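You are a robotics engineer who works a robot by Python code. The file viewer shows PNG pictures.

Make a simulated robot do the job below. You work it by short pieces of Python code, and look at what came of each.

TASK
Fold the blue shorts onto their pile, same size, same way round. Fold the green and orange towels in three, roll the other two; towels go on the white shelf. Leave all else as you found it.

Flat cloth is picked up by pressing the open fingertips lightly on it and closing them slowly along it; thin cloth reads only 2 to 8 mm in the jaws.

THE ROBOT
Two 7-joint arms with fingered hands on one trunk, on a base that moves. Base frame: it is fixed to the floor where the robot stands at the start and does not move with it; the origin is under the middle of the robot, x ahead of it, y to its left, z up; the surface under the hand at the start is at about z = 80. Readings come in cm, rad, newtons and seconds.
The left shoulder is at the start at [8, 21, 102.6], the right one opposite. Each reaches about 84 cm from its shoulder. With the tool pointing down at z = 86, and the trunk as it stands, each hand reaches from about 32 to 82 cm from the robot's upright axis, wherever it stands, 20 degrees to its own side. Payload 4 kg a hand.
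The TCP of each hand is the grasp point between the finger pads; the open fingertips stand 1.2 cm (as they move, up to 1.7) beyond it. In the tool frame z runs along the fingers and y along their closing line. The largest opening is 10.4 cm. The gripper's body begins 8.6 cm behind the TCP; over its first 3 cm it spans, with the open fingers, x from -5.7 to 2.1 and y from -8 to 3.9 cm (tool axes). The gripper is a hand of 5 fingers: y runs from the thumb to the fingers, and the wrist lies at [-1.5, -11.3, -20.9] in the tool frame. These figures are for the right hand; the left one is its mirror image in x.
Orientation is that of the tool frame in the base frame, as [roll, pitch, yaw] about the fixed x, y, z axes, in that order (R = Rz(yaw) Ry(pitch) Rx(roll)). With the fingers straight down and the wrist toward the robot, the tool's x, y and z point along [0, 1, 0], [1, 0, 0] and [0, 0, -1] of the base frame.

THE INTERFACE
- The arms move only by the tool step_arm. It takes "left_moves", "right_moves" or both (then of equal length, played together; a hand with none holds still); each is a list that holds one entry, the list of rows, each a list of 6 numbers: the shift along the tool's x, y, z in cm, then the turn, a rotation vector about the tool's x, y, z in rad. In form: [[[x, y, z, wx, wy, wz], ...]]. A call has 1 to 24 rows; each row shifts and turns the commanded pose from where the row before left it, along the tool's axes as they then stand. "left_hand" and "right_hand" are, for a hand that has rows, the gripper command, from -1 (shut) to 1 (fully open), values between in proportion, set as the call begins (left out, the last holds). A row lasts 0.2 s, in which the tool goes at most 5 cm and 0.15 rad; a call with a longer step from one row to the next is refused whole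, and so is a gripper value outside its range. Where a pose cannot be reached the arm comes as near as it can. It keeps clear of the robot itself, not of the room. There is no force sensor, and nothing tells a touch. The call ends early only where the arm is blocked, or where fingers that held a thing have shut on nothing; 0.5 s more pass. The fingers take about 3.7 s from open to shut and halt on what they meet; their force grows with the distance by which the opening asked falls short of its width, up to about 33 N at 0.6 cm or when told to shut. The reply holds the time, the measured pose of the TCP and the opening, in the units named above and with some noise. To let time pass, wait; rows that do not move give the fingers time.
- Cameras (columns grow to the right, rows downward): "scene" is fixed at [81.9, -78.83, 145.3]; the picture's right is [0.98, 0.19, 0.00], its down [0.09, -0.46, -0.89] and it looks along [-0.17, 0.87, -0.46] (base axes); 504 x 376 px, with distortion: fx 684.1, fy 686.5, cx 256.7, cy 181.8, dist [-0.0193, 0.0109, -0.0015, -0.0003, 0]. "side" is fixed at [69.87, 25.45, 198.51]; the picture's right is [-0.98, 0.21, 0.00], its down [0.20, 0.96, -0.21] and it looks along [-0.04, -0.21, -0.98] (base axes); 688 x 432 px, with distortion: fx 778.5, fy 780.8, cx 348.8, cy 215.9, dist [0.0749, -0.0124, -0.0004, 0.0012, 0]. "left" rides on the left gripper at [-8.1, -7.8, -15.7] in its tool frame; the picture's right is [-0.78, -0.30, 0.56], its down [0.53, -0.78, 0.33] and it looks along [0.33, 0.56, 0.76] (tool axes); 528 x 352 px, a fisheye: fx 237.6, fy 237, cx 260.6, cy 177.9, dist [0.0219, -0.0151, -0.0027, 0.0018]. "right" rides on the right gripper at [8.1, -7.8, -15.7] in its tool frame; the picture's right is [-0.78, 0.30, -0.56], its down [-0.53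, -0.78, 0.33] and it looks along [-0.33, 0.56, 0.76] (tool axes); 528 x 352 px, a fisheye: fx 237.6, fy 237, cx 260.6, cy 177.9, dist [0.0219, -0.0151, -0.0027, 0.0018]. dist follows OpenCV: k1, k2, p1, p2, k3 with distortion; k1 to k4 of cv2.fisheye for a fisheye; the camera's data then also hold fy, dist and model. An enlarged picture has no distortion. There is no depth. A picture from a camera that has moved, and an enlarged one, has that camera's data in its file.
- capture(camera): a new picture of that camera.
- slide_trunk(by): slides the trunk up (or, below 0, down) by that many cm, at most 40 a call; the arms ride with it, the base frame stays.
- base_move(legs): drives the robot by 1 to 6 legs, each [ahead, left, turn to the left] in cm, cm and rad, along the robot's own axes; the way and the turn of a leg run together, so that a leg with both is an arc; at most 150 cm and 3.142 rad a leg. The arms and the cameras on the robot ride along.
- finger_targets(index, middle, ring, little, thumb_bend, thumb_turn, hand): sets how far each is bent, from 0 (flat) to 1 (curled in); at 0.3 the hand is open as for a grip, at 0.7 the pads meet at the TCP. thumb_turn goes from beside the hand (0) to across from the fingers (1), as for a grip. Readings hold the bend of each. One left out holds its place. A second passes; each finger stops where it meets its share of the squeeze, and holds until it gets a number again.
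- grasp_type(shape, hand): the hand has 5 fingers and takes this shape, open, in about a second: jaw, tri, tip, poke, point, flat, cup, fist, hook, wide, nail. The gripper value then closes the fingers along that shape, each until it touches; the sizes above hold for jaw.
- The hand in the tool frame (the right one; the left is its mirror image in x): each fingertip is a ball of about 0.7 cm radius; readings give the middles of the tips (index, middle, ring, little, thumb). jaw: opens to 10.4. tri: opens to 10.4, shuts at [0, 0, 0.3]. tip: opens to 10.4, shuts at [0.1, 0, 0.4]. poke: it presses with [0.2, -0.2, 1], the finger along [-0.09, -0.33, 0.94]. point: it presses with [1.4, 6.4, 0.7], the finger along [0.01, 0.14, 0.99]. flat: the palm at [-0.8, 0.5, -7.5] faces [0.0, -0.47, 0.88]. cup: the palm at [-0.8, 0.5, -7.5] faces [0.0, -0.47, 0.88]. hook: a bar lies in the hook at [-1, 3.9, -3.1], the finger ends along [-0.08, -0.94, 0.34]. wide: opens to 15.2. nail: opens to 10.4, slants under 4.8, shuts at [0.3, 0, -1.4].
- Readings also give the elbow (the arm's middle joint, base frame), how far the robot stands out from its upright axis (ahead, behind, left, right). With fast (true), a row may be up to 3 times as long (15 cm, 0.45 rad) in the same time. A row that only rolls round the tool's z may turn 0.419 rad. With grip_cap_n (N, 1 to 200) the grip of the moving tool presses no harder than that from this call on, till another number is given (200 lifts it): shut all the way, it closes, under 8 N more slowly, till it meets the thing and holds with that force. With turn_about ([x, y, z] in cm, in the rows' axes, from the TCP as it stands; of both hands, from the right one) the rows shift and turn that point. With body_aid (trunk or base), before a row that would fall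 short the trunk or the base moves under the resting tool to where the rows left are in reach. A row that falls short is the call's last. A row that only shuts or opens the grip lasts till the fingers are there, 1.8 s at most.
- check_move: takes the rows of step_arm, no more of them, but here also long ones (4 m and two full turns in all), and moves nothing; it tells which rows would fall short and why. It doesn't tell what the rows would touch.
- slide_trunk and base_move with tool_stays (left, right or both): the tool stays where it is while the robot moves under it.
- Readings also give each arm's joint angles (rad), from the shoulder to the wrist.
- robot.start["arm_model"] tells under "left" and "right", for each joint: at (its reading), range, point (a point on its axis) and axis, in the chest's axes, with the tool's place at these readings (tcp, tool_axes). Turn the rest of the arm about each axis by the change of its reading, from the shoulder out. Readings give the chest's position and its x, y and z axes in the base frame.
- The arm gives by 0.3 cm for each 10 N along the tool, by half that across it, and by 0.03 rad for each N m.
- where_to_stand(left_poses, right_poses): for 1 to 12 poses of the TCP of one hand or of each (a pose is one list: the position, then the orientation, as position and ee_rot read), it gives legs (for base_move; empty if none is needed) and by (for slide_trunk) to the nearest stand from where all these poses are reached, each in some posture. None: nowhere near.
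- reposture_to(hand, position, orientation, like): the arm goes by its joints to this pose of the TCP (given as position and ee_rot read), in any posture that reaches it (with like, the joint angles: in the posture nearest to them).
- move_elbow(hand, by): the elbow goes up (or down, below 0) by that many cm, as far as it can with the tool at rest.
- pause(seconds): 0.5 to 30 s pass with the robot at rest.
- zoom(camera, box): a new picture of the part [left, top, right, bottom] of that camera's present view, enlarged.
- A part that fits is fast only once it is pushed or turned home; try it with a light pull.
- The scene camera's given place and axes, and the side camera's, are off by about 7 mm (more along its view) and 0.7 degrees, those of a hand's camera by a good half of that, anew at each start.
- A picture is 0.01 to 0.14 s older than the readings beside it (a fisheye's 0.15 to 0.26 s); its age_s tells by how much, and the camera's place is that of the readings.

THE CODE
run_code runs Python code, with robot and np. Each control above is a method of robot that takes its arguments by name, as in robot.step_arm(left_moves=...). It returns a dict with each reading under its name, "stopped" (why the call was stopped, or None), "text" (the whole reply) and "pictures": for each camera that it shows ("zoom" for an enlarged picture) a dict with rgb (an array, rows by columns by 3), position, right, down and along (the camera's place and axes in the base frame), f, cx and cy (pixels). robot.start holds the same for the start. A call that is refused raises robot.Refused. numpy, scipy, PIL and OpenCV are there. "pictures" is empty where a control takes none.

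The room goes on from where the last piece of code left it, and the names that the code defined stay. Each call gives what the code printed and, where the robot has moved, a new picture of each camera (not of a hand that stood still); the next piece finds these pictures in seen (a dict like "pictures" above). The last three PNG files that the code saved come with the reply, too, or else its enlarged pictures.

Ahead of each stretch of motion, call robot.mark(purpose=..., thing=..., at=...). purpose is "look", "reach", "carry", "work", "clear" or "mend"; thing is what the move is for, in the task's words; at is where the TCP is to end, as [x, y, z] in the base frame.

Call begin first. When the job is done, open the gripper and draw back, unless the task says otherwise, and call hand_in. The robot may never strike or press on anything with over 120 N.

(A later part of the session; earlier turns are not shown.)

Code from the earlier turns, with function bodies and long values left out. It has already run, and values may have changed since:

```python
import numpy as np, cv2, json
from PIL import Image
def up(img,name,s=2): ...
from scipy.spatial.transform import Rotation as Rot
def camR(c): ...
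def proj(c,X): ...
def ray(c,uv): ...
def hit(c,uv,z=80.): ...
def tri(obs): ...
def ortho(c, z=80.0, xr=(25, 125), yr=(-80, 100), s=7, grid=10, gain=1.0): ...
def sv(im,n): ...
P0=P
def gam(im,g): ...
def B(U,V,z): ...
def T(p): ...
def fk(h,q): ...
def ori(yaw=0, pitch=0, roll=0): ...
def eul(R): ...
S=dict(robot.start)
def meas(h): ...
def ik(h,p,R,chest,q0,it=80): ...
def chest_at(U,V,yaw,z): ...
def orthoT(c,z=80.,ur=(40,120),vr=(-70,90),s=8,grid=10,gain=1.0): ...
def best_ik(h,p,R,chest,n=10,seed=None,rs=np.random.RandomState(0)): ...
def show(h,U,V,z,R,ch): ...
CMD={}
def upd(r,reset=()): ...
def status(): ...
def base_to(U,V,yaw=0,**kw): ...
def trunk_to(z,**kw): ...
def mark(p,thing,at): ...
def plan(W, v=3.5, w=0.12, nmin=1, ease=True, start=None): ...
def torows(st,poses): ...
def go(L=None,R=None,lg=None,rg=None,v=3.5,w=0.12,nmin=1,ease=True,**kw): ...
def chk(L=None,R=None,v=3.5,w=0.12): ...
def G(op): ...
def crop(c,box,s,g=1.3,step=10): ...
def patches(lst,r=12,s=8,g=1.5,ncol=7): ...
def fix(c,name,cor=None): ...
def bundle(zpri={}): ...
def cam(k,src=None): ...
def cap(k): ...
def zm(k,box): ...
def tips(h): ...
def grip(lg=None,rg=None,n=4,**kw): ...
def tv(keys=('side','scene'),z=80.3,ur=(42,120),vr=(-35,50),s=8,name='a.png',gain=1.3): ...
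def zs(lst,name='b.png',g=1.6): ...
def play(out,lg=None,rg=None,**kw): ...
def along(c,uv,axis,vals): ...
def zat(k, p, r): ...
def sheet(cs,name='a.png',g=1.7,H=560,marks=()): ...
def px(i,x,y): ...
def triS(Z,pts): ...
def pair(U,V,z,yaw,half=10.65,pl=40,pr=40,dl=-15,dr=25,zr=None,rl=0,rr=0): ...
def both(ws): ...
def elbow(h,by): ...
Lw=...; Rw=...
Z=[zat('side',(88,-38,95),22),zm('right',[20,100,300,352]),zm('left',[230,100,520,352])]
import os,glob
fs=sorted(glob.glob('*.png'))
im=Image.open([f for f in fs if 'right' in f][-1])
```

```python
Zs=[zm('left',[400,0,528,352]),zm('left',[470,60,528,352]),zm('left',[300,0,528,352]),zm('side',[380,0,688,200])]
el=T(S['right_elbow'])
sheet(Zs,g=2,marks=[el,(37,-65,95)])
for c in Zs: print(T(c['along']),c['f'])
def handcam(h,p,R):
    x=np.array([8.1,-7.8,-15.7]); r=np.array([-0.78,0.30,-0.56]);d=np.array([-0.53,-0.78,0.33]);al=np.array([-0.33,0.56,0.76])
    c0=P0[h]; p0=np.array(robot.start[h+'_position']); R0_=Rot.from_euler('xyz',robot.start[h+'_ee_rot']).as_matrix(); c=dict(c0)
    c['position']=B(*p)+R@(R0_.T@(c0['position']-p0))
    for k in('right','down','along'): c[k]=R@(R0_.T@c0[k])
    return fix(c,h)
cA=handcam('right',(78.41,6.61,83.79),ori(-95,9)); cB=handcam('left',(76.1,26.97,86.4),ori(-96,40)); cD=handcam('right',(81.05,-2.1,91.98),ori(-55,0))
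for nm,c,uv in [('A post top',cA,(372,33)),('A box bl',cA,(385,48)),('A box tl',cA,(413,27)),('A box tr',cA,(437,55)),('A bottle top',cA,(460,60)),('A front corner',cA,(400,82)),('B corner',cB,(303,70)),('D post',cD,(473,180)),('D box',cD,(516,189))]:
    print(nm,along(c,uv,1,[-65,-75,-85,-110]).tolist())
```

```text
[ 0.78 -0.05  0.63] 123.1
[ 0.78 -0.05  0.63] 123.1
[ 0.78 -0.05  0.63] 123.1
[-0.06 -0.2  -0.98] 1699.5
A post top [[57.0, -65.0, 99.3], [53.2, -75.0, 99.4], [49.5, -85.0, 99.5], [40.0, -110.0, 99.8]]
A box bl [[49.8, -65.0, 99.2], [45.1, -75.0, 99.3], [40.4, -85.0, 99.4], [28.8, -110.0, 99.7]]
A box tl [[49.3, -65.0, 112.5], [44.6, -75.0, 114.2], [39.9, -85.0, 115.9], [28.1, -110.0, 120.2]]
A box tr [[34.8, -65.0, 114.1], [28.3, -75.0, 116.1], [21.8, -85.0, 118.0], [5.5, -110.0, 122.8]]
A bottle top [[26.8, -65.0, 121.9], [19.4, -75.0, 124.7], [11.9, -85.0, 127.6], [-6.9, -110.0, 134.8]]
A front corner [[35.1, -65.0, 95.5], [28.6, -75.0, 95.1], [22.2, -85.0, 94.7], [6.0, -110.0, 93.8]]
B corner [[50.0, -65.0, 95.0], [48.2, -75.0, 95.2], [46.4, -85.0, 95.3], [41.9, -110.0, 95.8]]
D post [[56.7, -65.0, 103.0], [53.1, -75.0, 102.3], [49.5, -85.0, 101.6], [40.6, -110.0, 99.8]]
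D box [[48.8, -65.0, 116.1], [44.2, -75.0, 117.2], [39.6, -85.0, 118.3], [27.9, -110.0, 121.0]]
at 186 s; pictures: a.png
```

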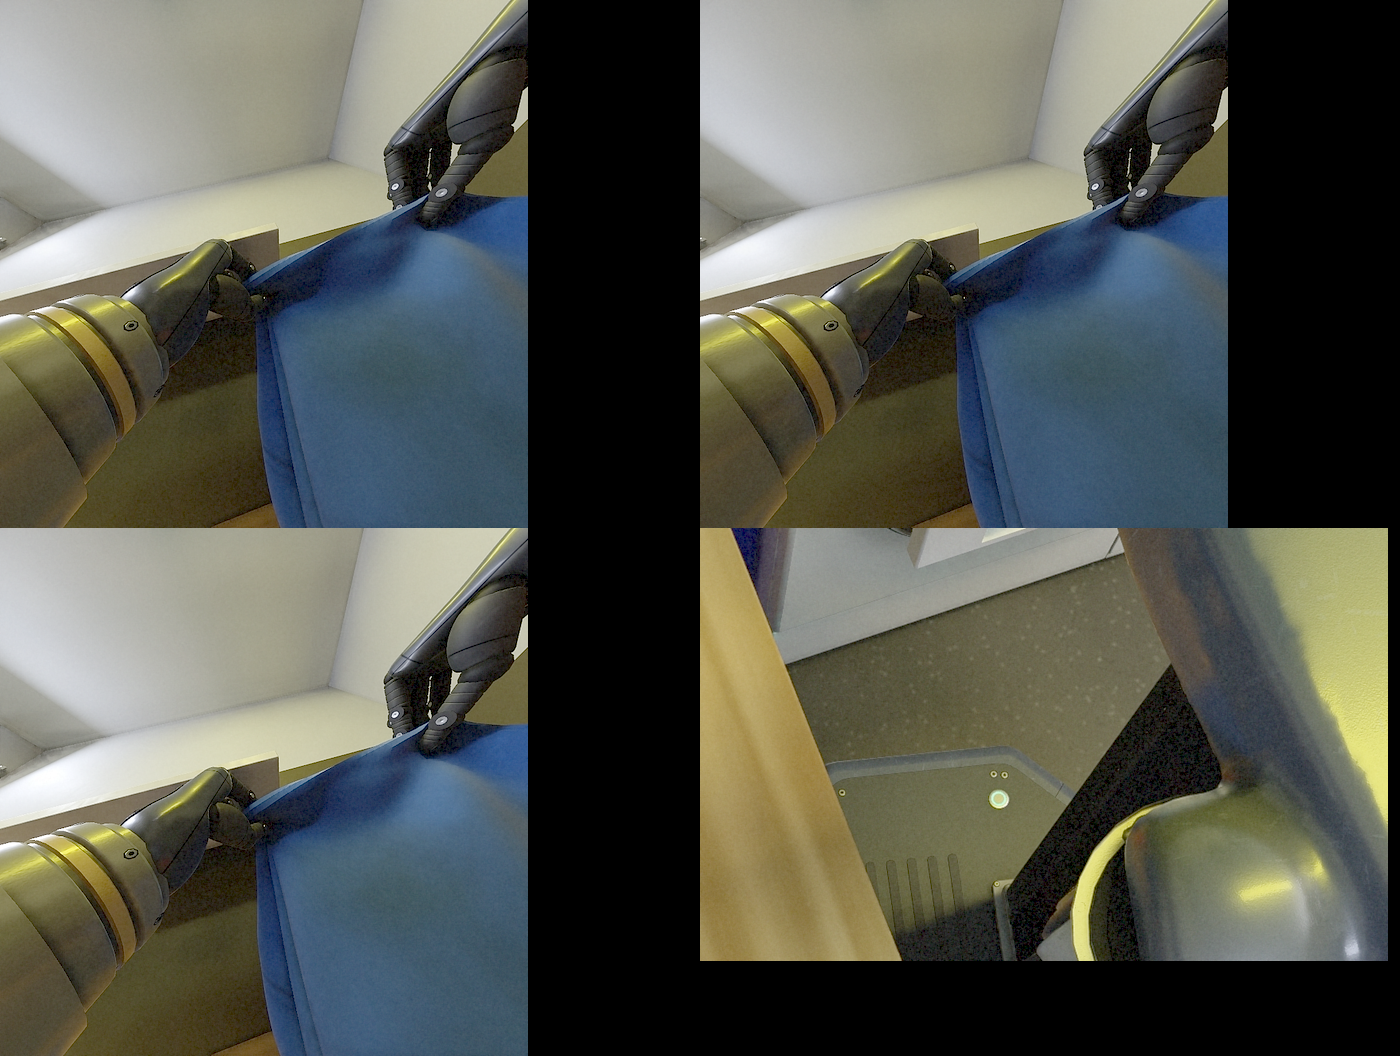

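```python
PO=np.array([84.5,-21.8]); Pa=np.array([0.948,-0.317]); Pn=np.array([-0.317,-0.948])
def PP(a,n): return tuple(PO+a*Pa+n*Pn)
mark('carry','blue shorts',(*PP(24,18),105))
elbow('right',8); status()
Lw=[(98,-24.5,106,ori(-28,94))]; Rw=[(92,-44.7,106,ori(8,55))]
chk(Lw,Rw); go(Lw,Rw,v=2); status()
```

```text
t=187.8 base U,V=29.1,-11.5 yaw -13.1 chest z 119.0
left T [ 91.36 -24.9  105.96] cmd-err [ 0.01 -0.01  0.  ] rot err 0.002 open 0.0 q [ 0.42  0.86 -1.63  1.22  1.39  1.18 -0.66] elbow [ 64.  13. 100.]
right T [ 85.04 -45.04 105.93] cmd-err [ 0.01 -0.01 -0.01] rot err 0.002 open 0.0 q [ 1.19  1.35 -1.78  1.77 -0.93 -0.31  2.26] elbow [ 35. -63. 113.]
4 rows; every row is in reach
t=190.2 base U,V=29.1,-11.5 yaw -13.1 chest z 119.1
left T [ 97.93 -24.5  105.96] cmd-err [-0.07  0.   -0.04] rot err 0.005 open 0.0 q [ 0.32  0.94 -1.54  0.99  1.41  1.12 -0.51] elbow [ 66.  11. 101.]
right T [ 92.03 -44.65 106.01] cmd-err [0.03 0.05 0.01] rot err 0.004 open 0.0 q [ 0.96  1.37 -1.73  1.53 -0.88 -0.31  2.27] elbow [ 42. -62. 113.]
at 190 s; pictures: scene, right, left, side
```

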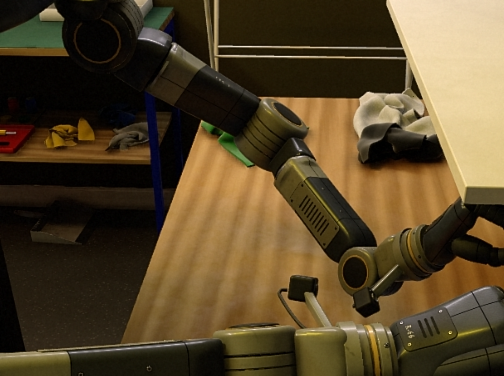

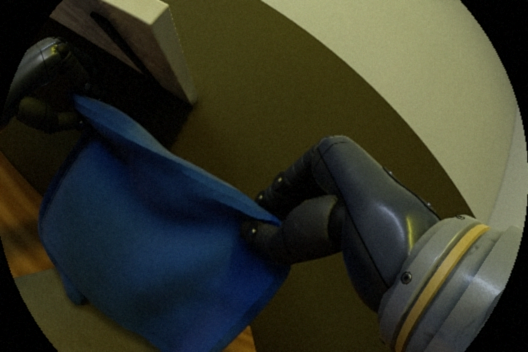

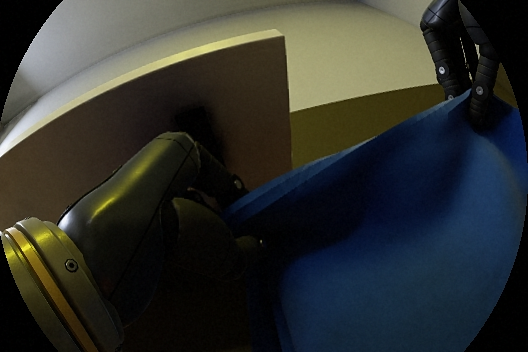

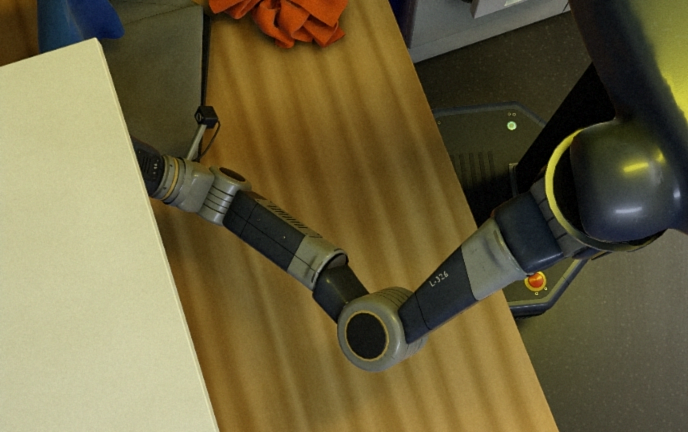

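```python
upd(robot.base_move(legs=[[0,0,float(np.radians(-8))]]),('left','right')); status()
def onpile(a,dn,zl,zr,pl,pr,half=10.55):
    U,V=PP(a,13.45+dn); return pair(U,V,zl,-18.5,half=half,pl=pl,pr=pr,dl=-12,dr=22,zr=zr)
Lw,Rw=both([onpile(24,4,106,105.5,88,60)])
chk(Lw,Rw)
```

```text
t=193.2 base U,V=28.9,-11.6 yaw -21.2 chest z 119.1
left T [ 95.64 -33.57 105.93] cmd-err [0. 0. 0.] rot err 0.000 open 0.0 q [ 0.32  0.94 -1.54  0.99  1.41  1.12 -0.51] elbow [ 69.   6. 101.]
right T [ 87.05 -52.75 105.98] cmd-err [0. 0. 0.] rot err 0.000 open 0.0 q [ 0.96  1.36 -1.72  1.53 -0.88 -0.31  2.27] elbow [ 35. -63. 113.]
5 rows; every row is in reach
at 194 s; pictures: scene, right, left, side
```

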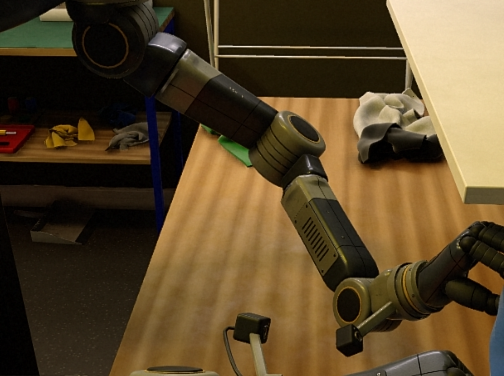

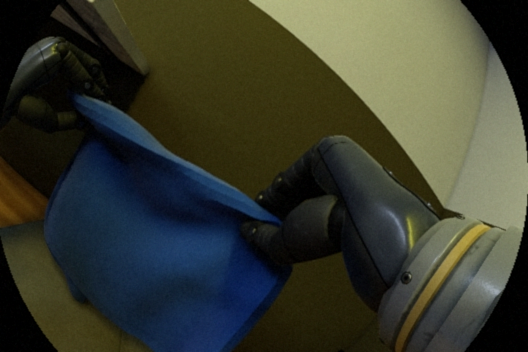

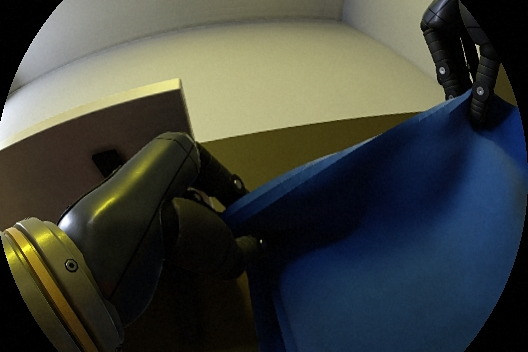

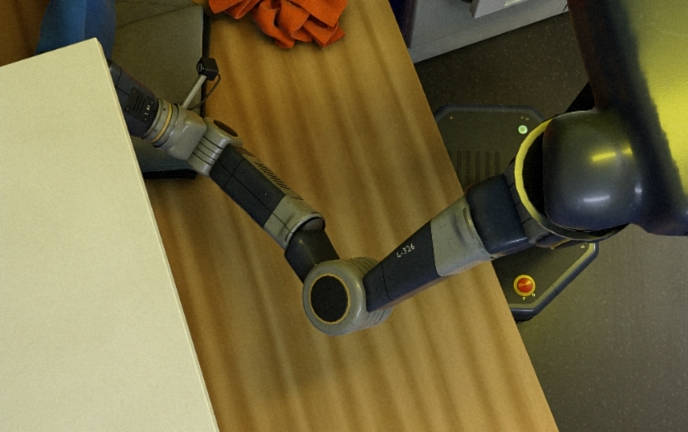

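```python
Lw,Rw=both([onpile(20,4,106,106,90,58),onpile(25,4.5,106,105,86,60),onpile(25,4.5,106,101,84,60,half=10.35)])
chk(Lw,Rw); go(Lw,Rw,v=1.8); status()
Z=[zm('right',[0,120,330,352]),zm('left',[230,100,520,352]),zm('side',[0,0,230,190])]; sheet(Z,g=2.3,marks=[(*PP(0,0),82.8),(*PP(26.3,0),82.8),(*PP(26.1,18.2),82.8),(*PP(19.7,28.4),82.4),(*PP(0,27.4),82.8)])
```

```text
7 rows; every row is in reach
t=200.2 base U,V=28.9,-11.6 yaw -21.2 chest z 119.1
left T [105.81 -37.1  106.02] cmd-err [ 0.01 -0.17  0.02] rot err 0.004 open 0.0 q [ 0.06  1.1  -1.39  0.55  1.55  0.92 -0.43] elbow [ 70.  -1. 105.]
right T [ 99.16 -56.68 101.07] cmd-err [-0.07 -0.13  0.07] rot err 0.007 open 0.0 q [ 0.29  0.93 -0.43  0.7  -0.97  0.45  1.34] elbow [ 47. -49. 100.]
at 200 s; pictures: scene, right, left, side, a.png
```

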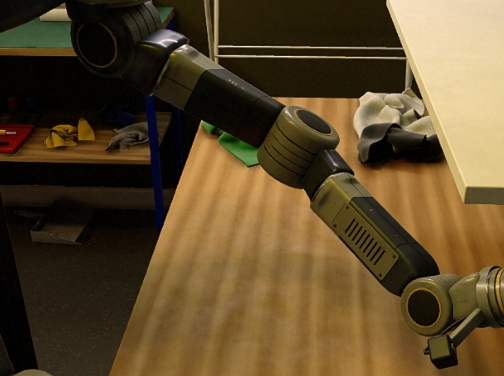

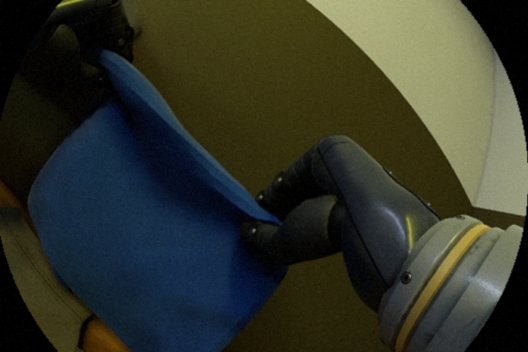

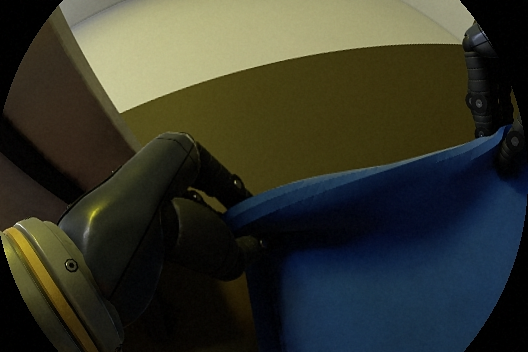

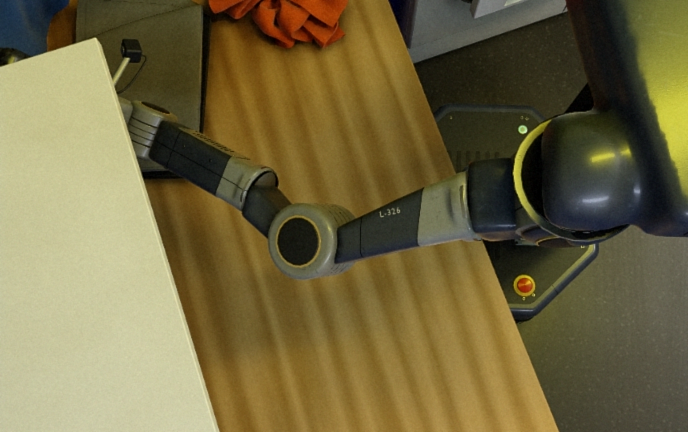

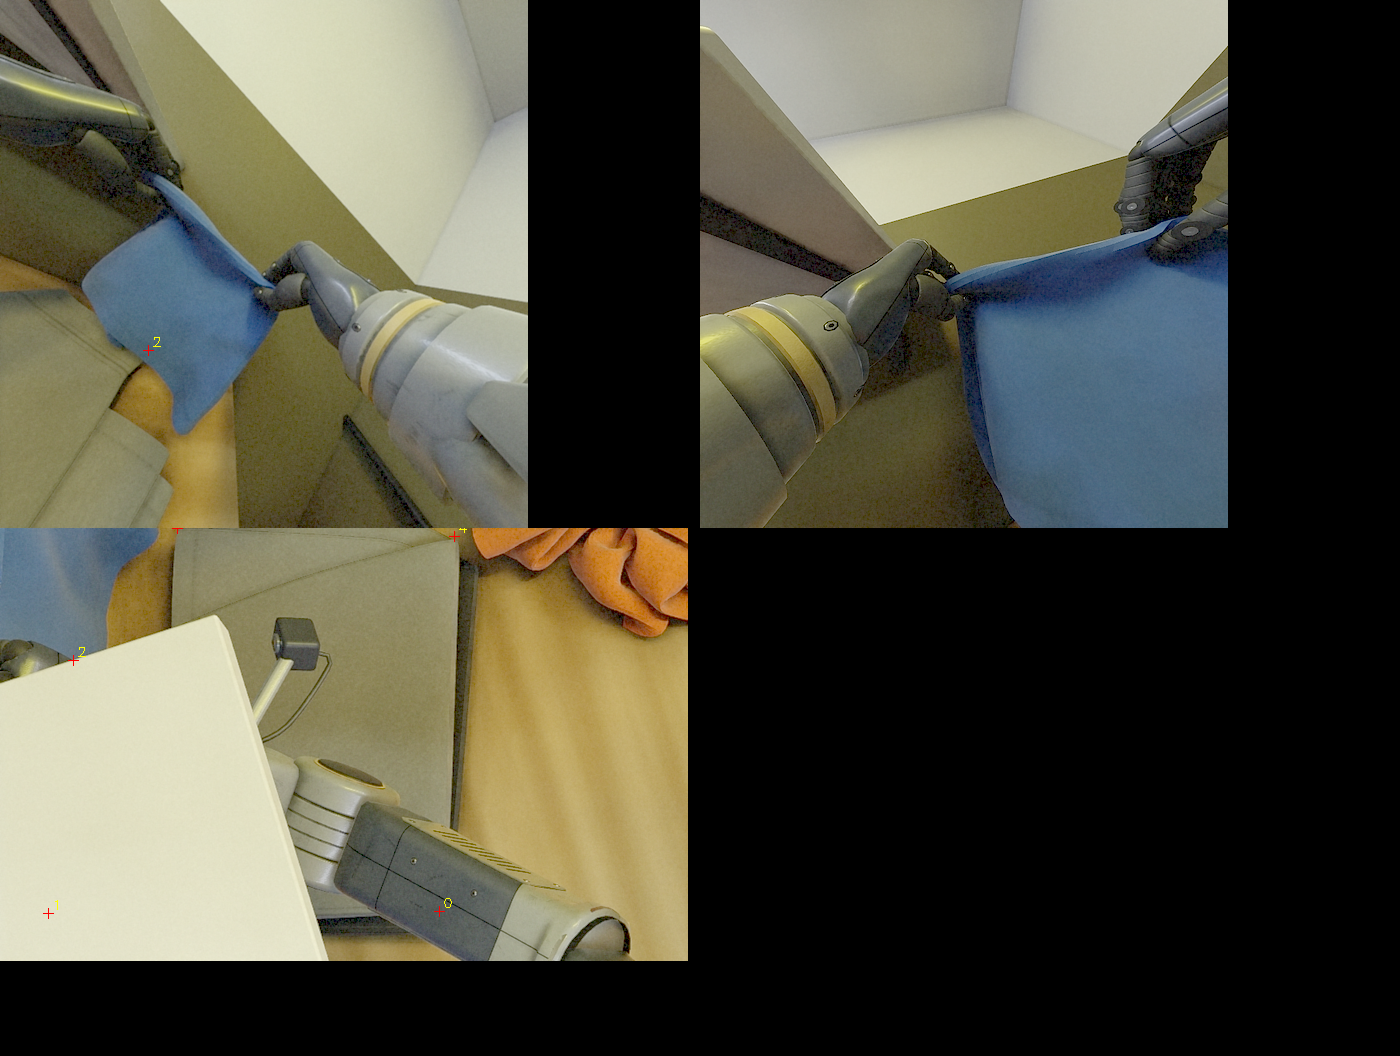

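```python
mark('carry','blue shorts',(*PP(3,13.5),85.5))
Lw,Rw=both([onpile(22,3.8,102.5,99.3,80,56,half=10.45),onpile(16.5,2,97,95.5,68,46),onpile(11,0.8,92.3,91.7,55,37,half=10.65)])
L2,R2=both([onpile(6,0.2,88,87.8,43,30,half=10.65),onpile(3,0,85.6,85.4,35,25,half=10.65)])
chk(Lw+L2,Rw+R2); go(Lw,Rw,v=1.8); status()
PM=[(*PP(0,0),82.8),(*PP(26.3,0),82.8),(*PP(26.1,18.2),82.8),(*PP(19.7,28.4),82.4),(*PP(0,27.4),82.8)]
Z=[zm('right',[0,120,330,352]),zm('left',[230,100,520,352]),zm('side',[0,0,230,190])]; sheet(Z,g=2.3,marks=PM)
```

```text
11 rows; every row is in reach
t=204.1 base U,V=28.9,-11.6 yaw -21.2 chest z 119.1
left T [ 93.71 -28.81  92.31] cmd-err [-0.08 -0.12  0.01] rot err 0.003 open 0.0 q [ 0.65  0.71 -1.51  1.4   2.08  0.61 -1.36] elbow [62. 12. 96.]
right T [ 86.98 -48.98  91.71] cmd-err [-0.06 -0.09  0.01] rot err 0.005 open 0.0 q [ 0.65  0.6  -0.87  1.39 -2.29  0.52  2.75] elbow [ 36. -48.  94.]
at 204 s; pictures: scene, right, left, side, a.png
```

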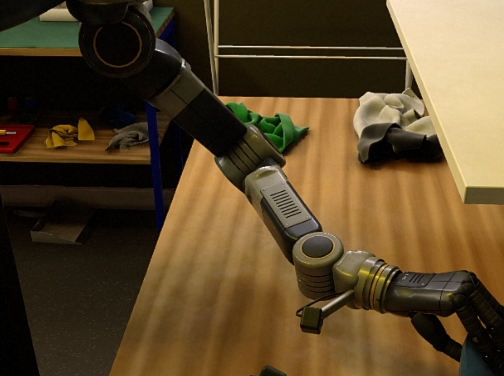

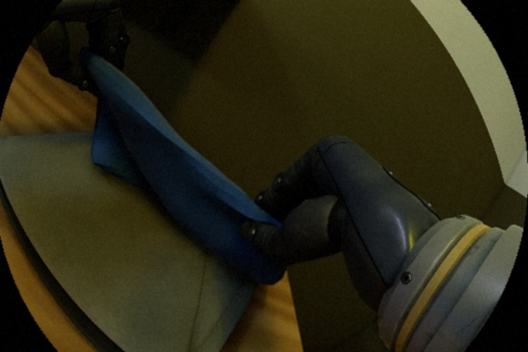

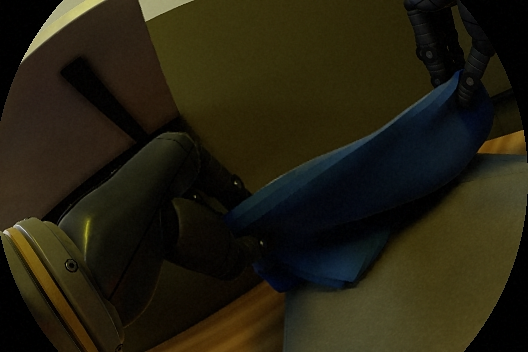

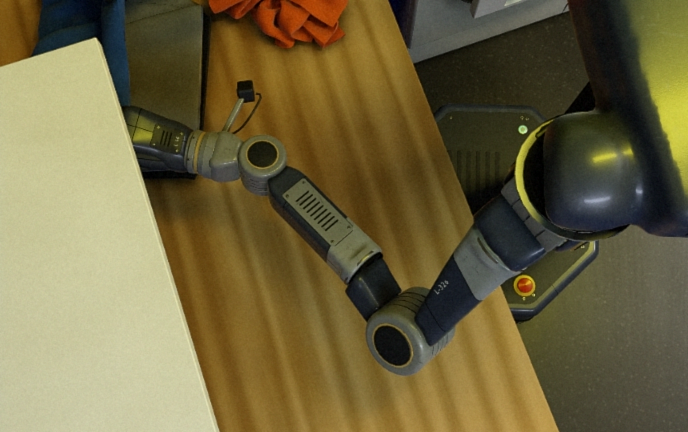

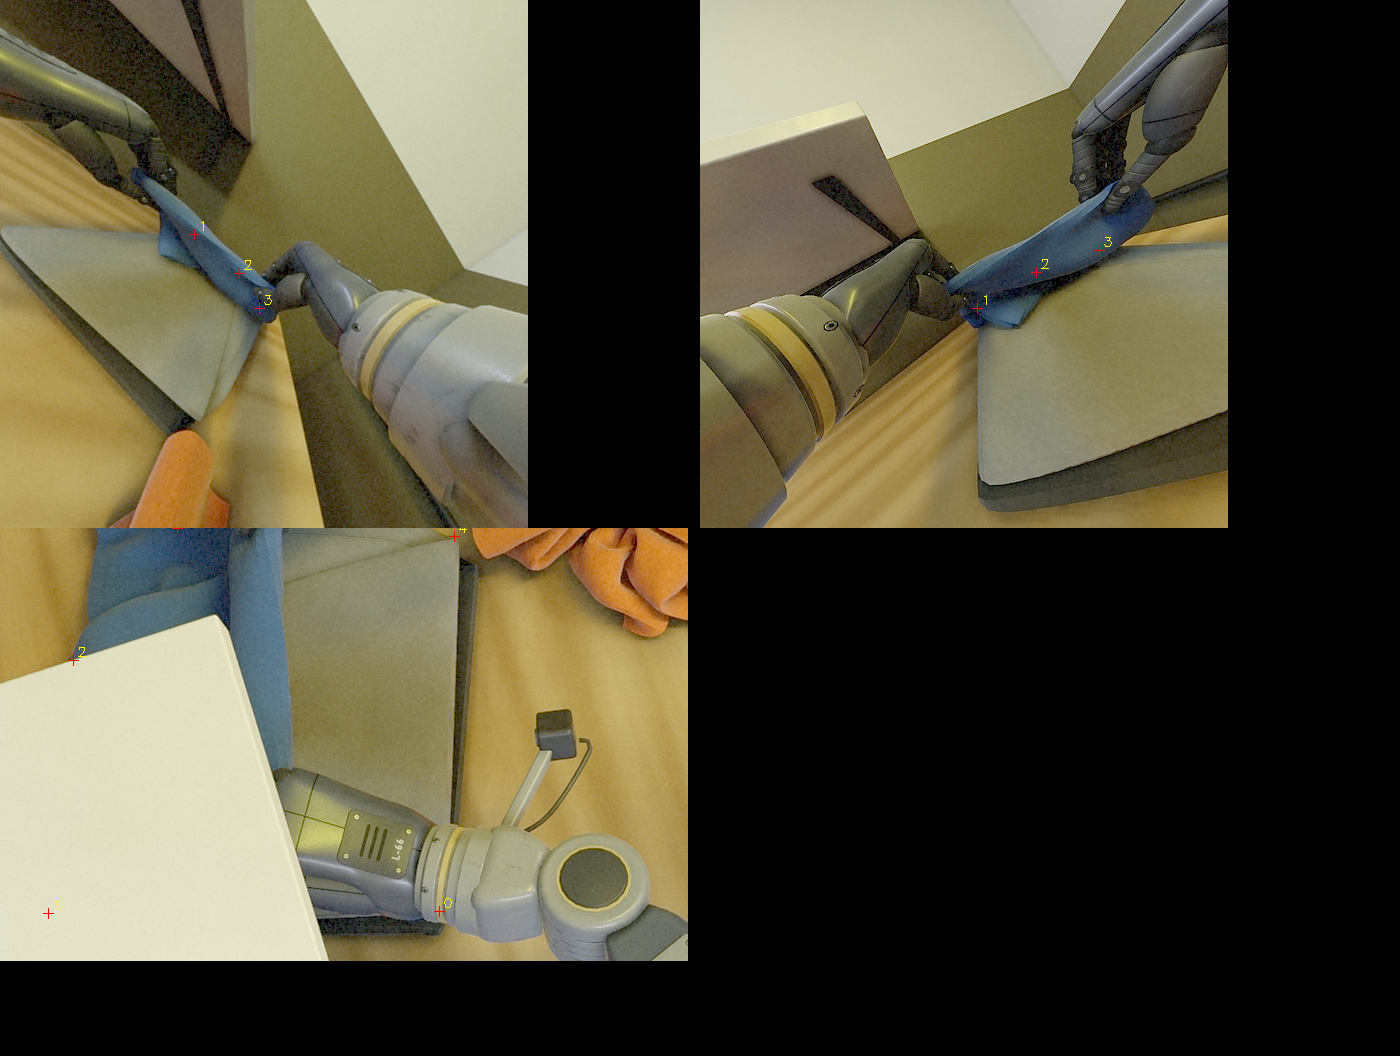

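```python
def toP(p): d=np.asarray(p)[...,:2]-PO; return np.stack([d@Pa,d@Pn],-1).round(1)
Z=[zm('right',[70,100,200,220]),zm('left',[240,220,400,330])]; sheet(Z,g=3,marks=[(*PP(15,0),82.8),(*PP(20,0),82.8),(*PP(15,10),82.8),(*PP(20,10),82.8)])
```

```text
at 204 s; pictures: a.png
```

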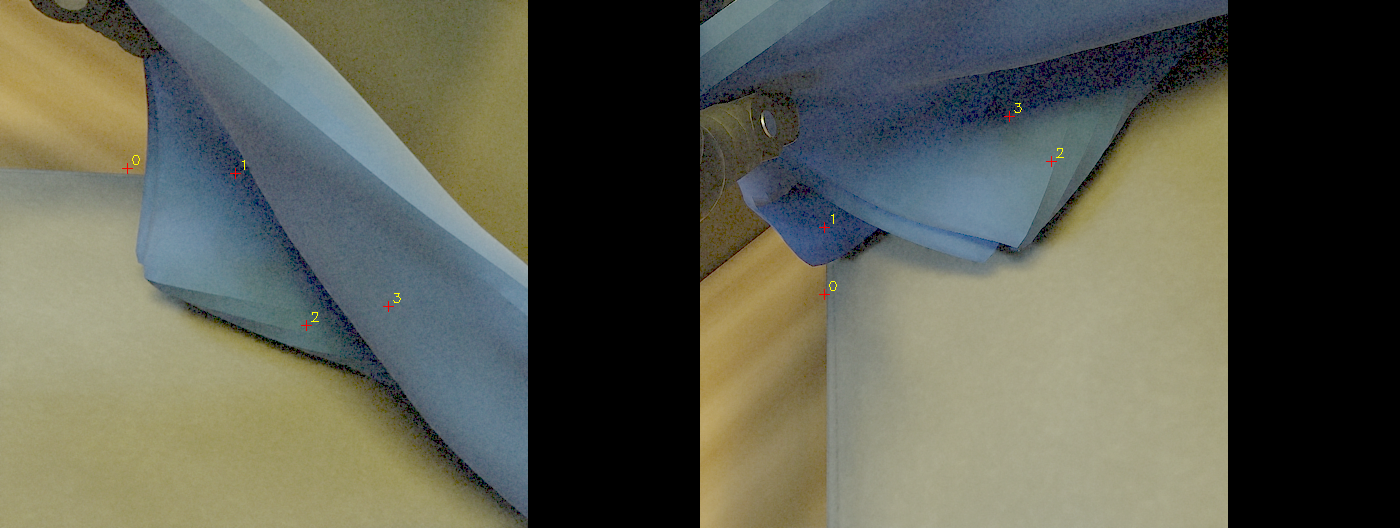

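```python
mark('mend','blue shorts',(*PP(29.5,16),101))
def onpile(a,dn,zl,zr,pl,pr,half=10.55,dr=18):
    U,V=PP(a,13.45+dn); return pair(U,V,zl,-18.5,half=half,pl=pl,pr=pr,dl=-12,dr=dr,zr=zr)
Lw,Rw=both([onpile(14,1.5,99,98,65,45),onpile(20,2,105,104,80,52)])
chk(Lw,Rw); go(Lw,Rw,v=2.2)
upd(robot.base_move(legs=[[4,0,0]]),('left','right')); status()
Lw,Rw=both([onpile(27.5,2.5,104.5,103,74,55),onpile(30,2.5,103,100.5,66,55,half=10.5),onpile(30,2.5,100,98.5,60,55,half=10.55)])
chk(Lw,Rw)
Z=[zm('right',[0,120,330,352]),zm('left',[230,100,520,352])]; sheet(Z,g=2.3,marks=PM)
```

```text
7 rows; every row is in reach
t=208.2 base U,V=33.3,-13.0 yaw -21.0 chest z 119.1
left T [105.65 -34.34 105.  ] cmd-err [0. 0. 0.] rot err 0.000 open 0.0 q [ 0.34  0.97 -1.39  1.    1.59  0.81 -0.7 ] elbow [ 73.   5. 102.]
right T [ 98.94 -54.36 104.  ] cmd-err [0. 0. 0.] rot err 0.000 open 0.0 q [ 0.39  0.82 -0.57  1.18 -2.17  0.38  2.63] elbow [ 47. -51.  97.]
5 rows; every row is in reach
at 209 s; pictures: scene, right, left, side, a.png
```

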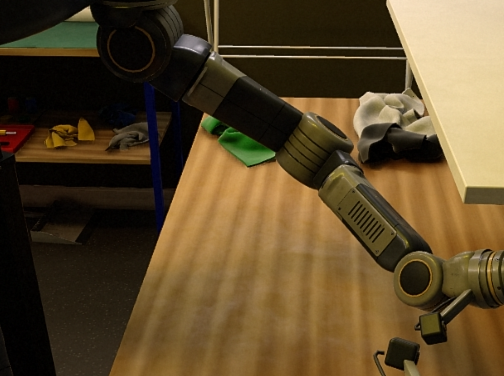

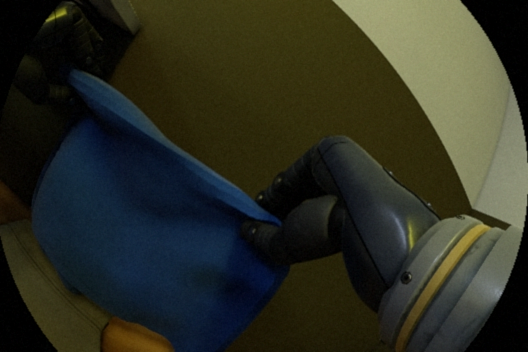

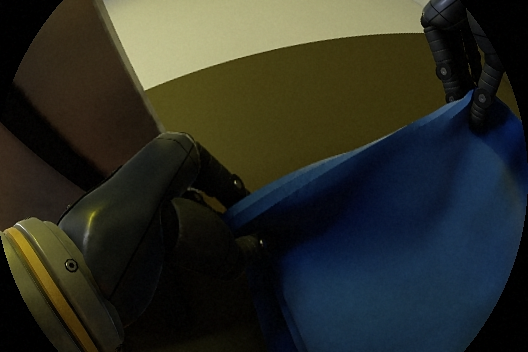

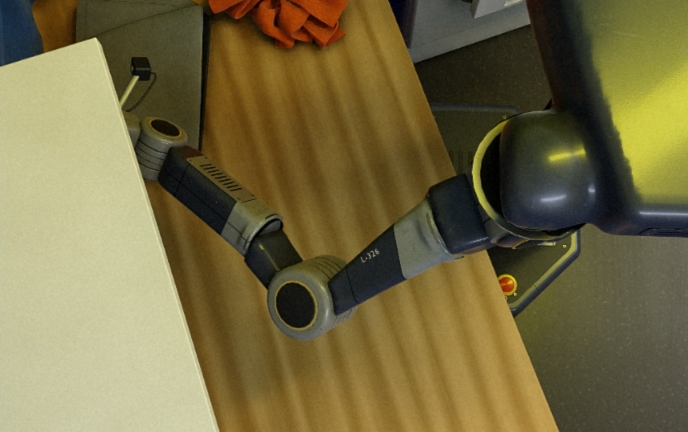

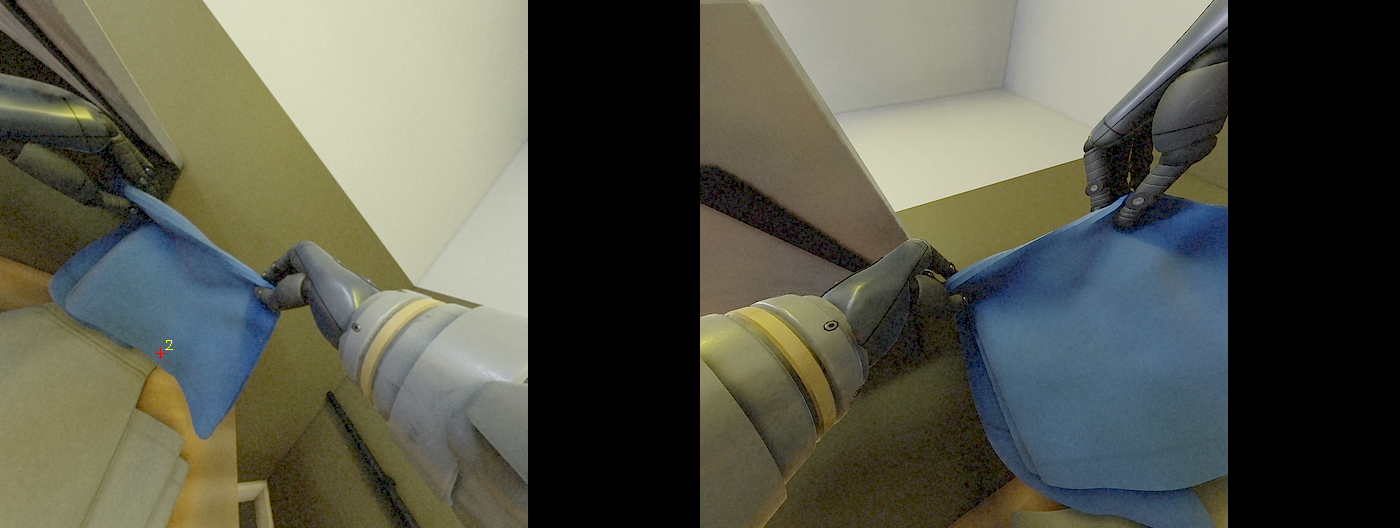

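```python
go(Lw[:2],Rw[:2],v=1.8); status()
Z1=[zm('right',[0,120,330,352]),zm('left',[230,100,520,352])]
Lw,Rw=both([onpile(29,2.5,100.3,98.7,60,55),onpile(24,2,99.5,98.2,58,50),onpile(18,1.3,98,97,55,45)])
chk(Lw,Rw); go(Lw,Rw,v=1.8); status()
Z=[zm('right',[0,120,330,352]),zm('left',[230,100,520,352])]; sheet(Z1+Z,g=2.5,marks=PM)
```

```text
t=215.5 base U,V=33.3,-13.0 yaw -21.0 chest z 119.0
left T [111.21 -36.5  103.06] cmd-err [-0.   -0.03  0.06] rot err 0.002 open 0.0 q [ 0.22  1.09 -1.29  0.8   1.83  0.54 -0.82] elbow [ 74.   2. 105.]
right T [104.48 -56.45 100.54] cmd-err [-0.07 -0.07  0.04] rot err 0.004 open 0.0 q [ 0.22  0.94 -0.4   0.74 -1.33  0.3   1.67] elbow [ 52. -49. 100.]
6 rows; every row is in reach
t=219.1 base U,V=33.3,-13.0 yaw -21.0 chest z 119.0
left T [100.19 -31.51  98.09] cmd-err [-0.04 -0.03  0.09] rot err 0.005 open 0.0 q [ 0.56  0.85 -1.41  1.42  2.36  0.62 -1.55] elbow [69. 10. 99.]
right T [ 93.49 -51.43  97.07] cmd-err [-0.05  0.06  0.07] rot err 0.004 open 0.0 q [ 0.44  0.59 -0.58  1.38 -2.38  0.48  2.72] elbow [ 43. -47.  93.]
at 219 s; pictures: scene, right, left, side, a.png
```

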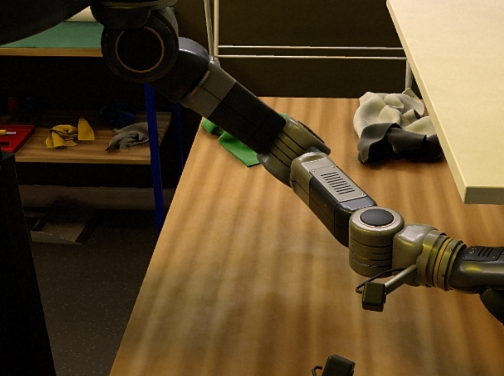

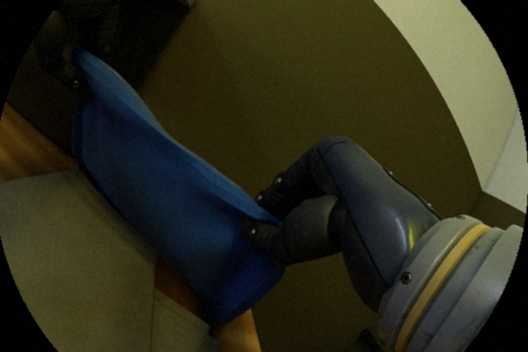

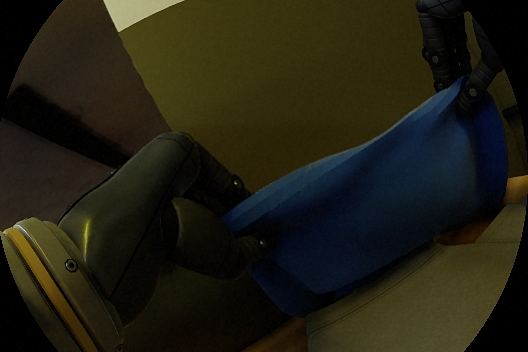

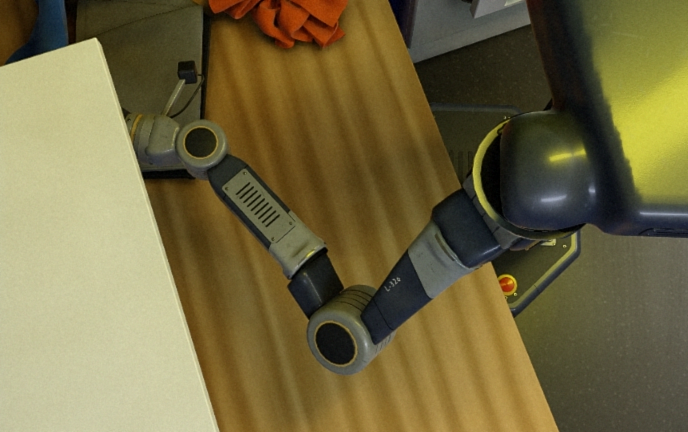

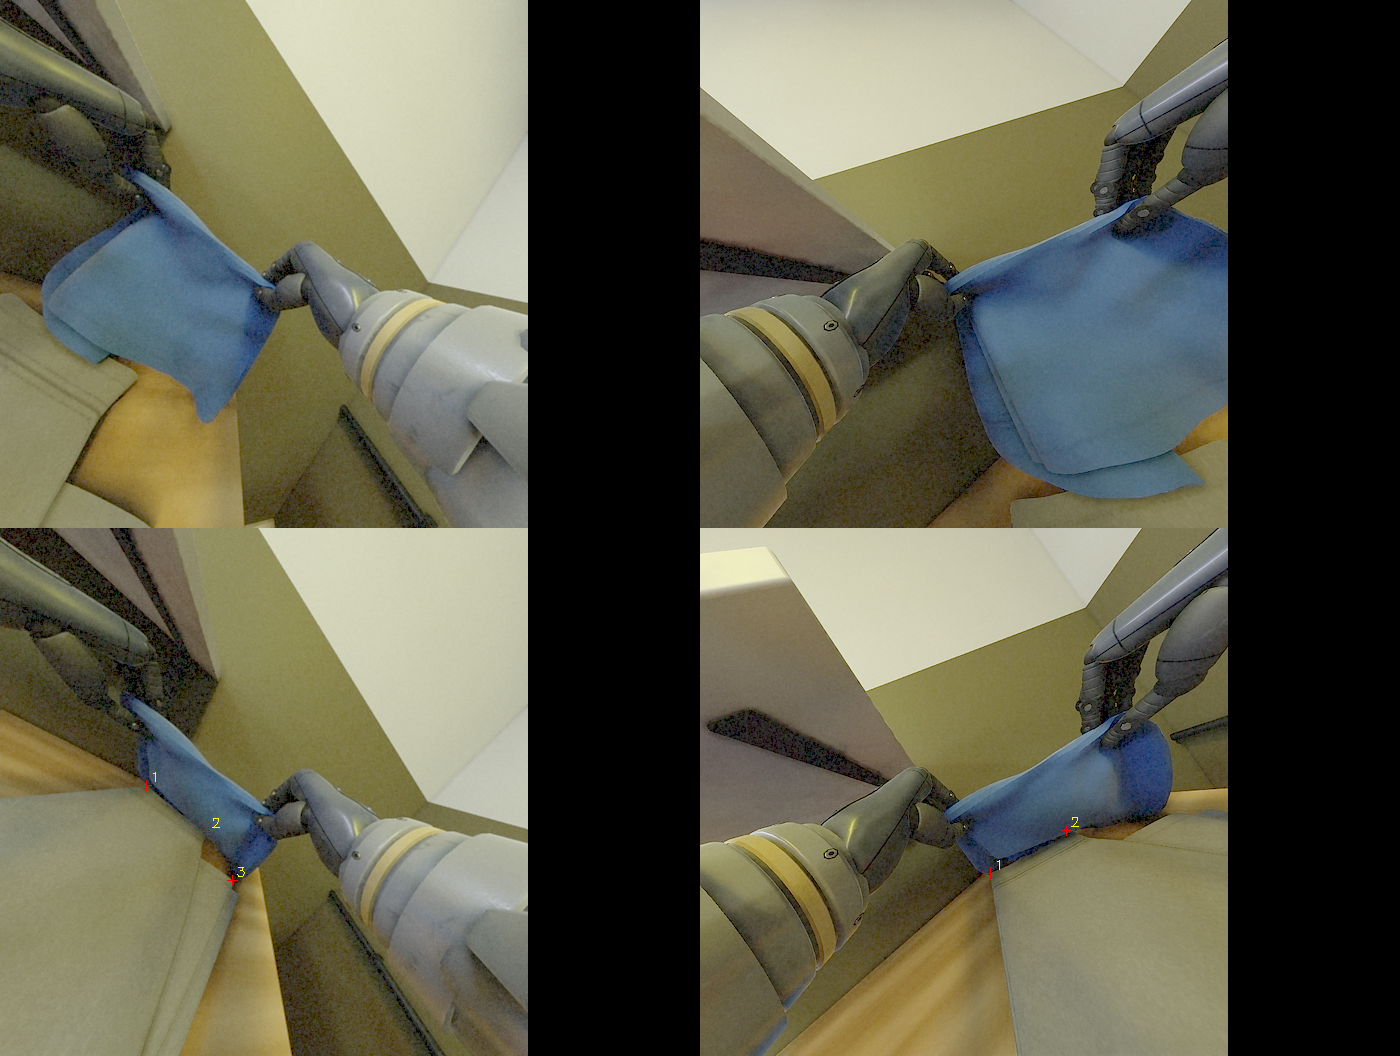

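```python
status()
Z=[zm('right',[50,130,230,320]),zm('left',[260,210,460,340])]; sheet(Z,g=3.2,marks=PM)
```

```text
t=219.1 base U,V=33.3,-13.0 yaw -21.0 chest z 119.0
left T [100.19 -31.51  98.09] cmd-err [-0.04 -0.03  0.09] rot err 0.005 open 0.0 q [ 0.56  0.85 -1.41  1.42  2.36  0.62 -1.55] elbow [69. 10. 99.]
right T [ 93.49 -51.43  97.07] cmd-err [-0.05  0.06  0.07] rot err 0.004 open 0.0 q [ 0.44  0.59 -0.58  1.38 -2.38  0.48  2.72] elbow [ 43. -47.  93.]
at 219 s; pictures: a.png
```

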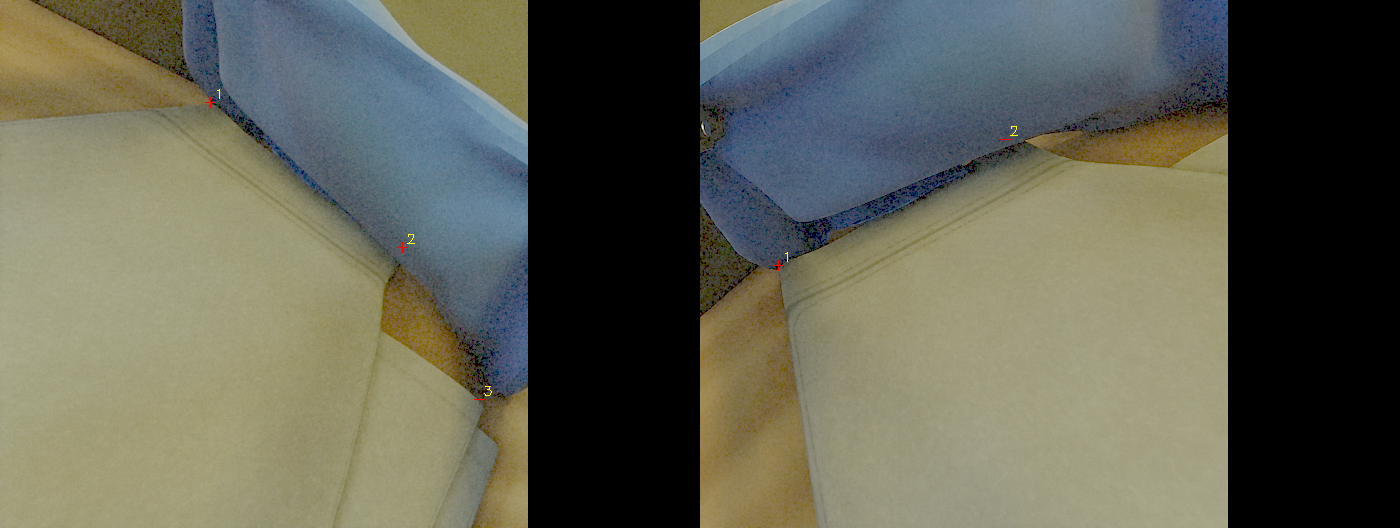

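```python
mark('carry','blue shorts',(*PP(3,13.5),85.6))
trunk_to(127,tool_stays='both'); status()
Lw,Rw=both([onpile(13,0.7,95.8,95.3,50,39),onpile(8,0.2,92,91.8,44,33,half=10.65),onpile(4.2,0,87.8,87.6,38,27,half=10.65),onpile(3,0,85.8,85.6,35,25,half=10.65)])
chk(Lw,Rw); go(Lw,Rw,v=1.6); status()
Z=[zm('right',[0,60,330,352]),zm('left',[200,60,520,352]),zm('side',[0,0,230,190])]; sheet(Z,g=2.3,marks=PM)
```

```text
t=220.9 base U,V=33.3,-13.0 yaw -21.0 chest z 126.9
left T [100.14 -31.51  98.  ] cmd-err [0. 0. 0.] rot err 0.000 open 0.0 q [ 0.53  0.72 -1.42  1.22  1.95  0.57 -1.19] elbow [ 67.   9. 104.]
right T [ 93.54 -51.44  96.98] cmd-err [0. 0. 0.] rot err 0.000 open 0.0 q [ 0.52  0.54 -0.74  1.21 -2.    0.26  2.34] elbow [ 41. -47. 100.]
8 rows; every row is in reach
t=224.5 base U,V=33.3,-13.0 yaw -21.0 chest z 127.0
left T [ 86.38 -25.44  86.01] cmd-err [-0.08 -0.04  0.21] rot err 0.009 open 0.0 q [ 1.05  0.49 -1.93  1.54  2.29  0.65 -1.66] elbow [ 58.  14. 101.]
right T [ 79.62 -45.57  85.83] cmd-err [-0.08  0.03  0.23] rot err 0.007 open 0.0 q [ 0.58  0.07 -0.59  1.56 -2.57  0.63  2.52] elbow [ 32. -36.  97.]
at 225 s; pictures: scene, right, left, side, a.png
```

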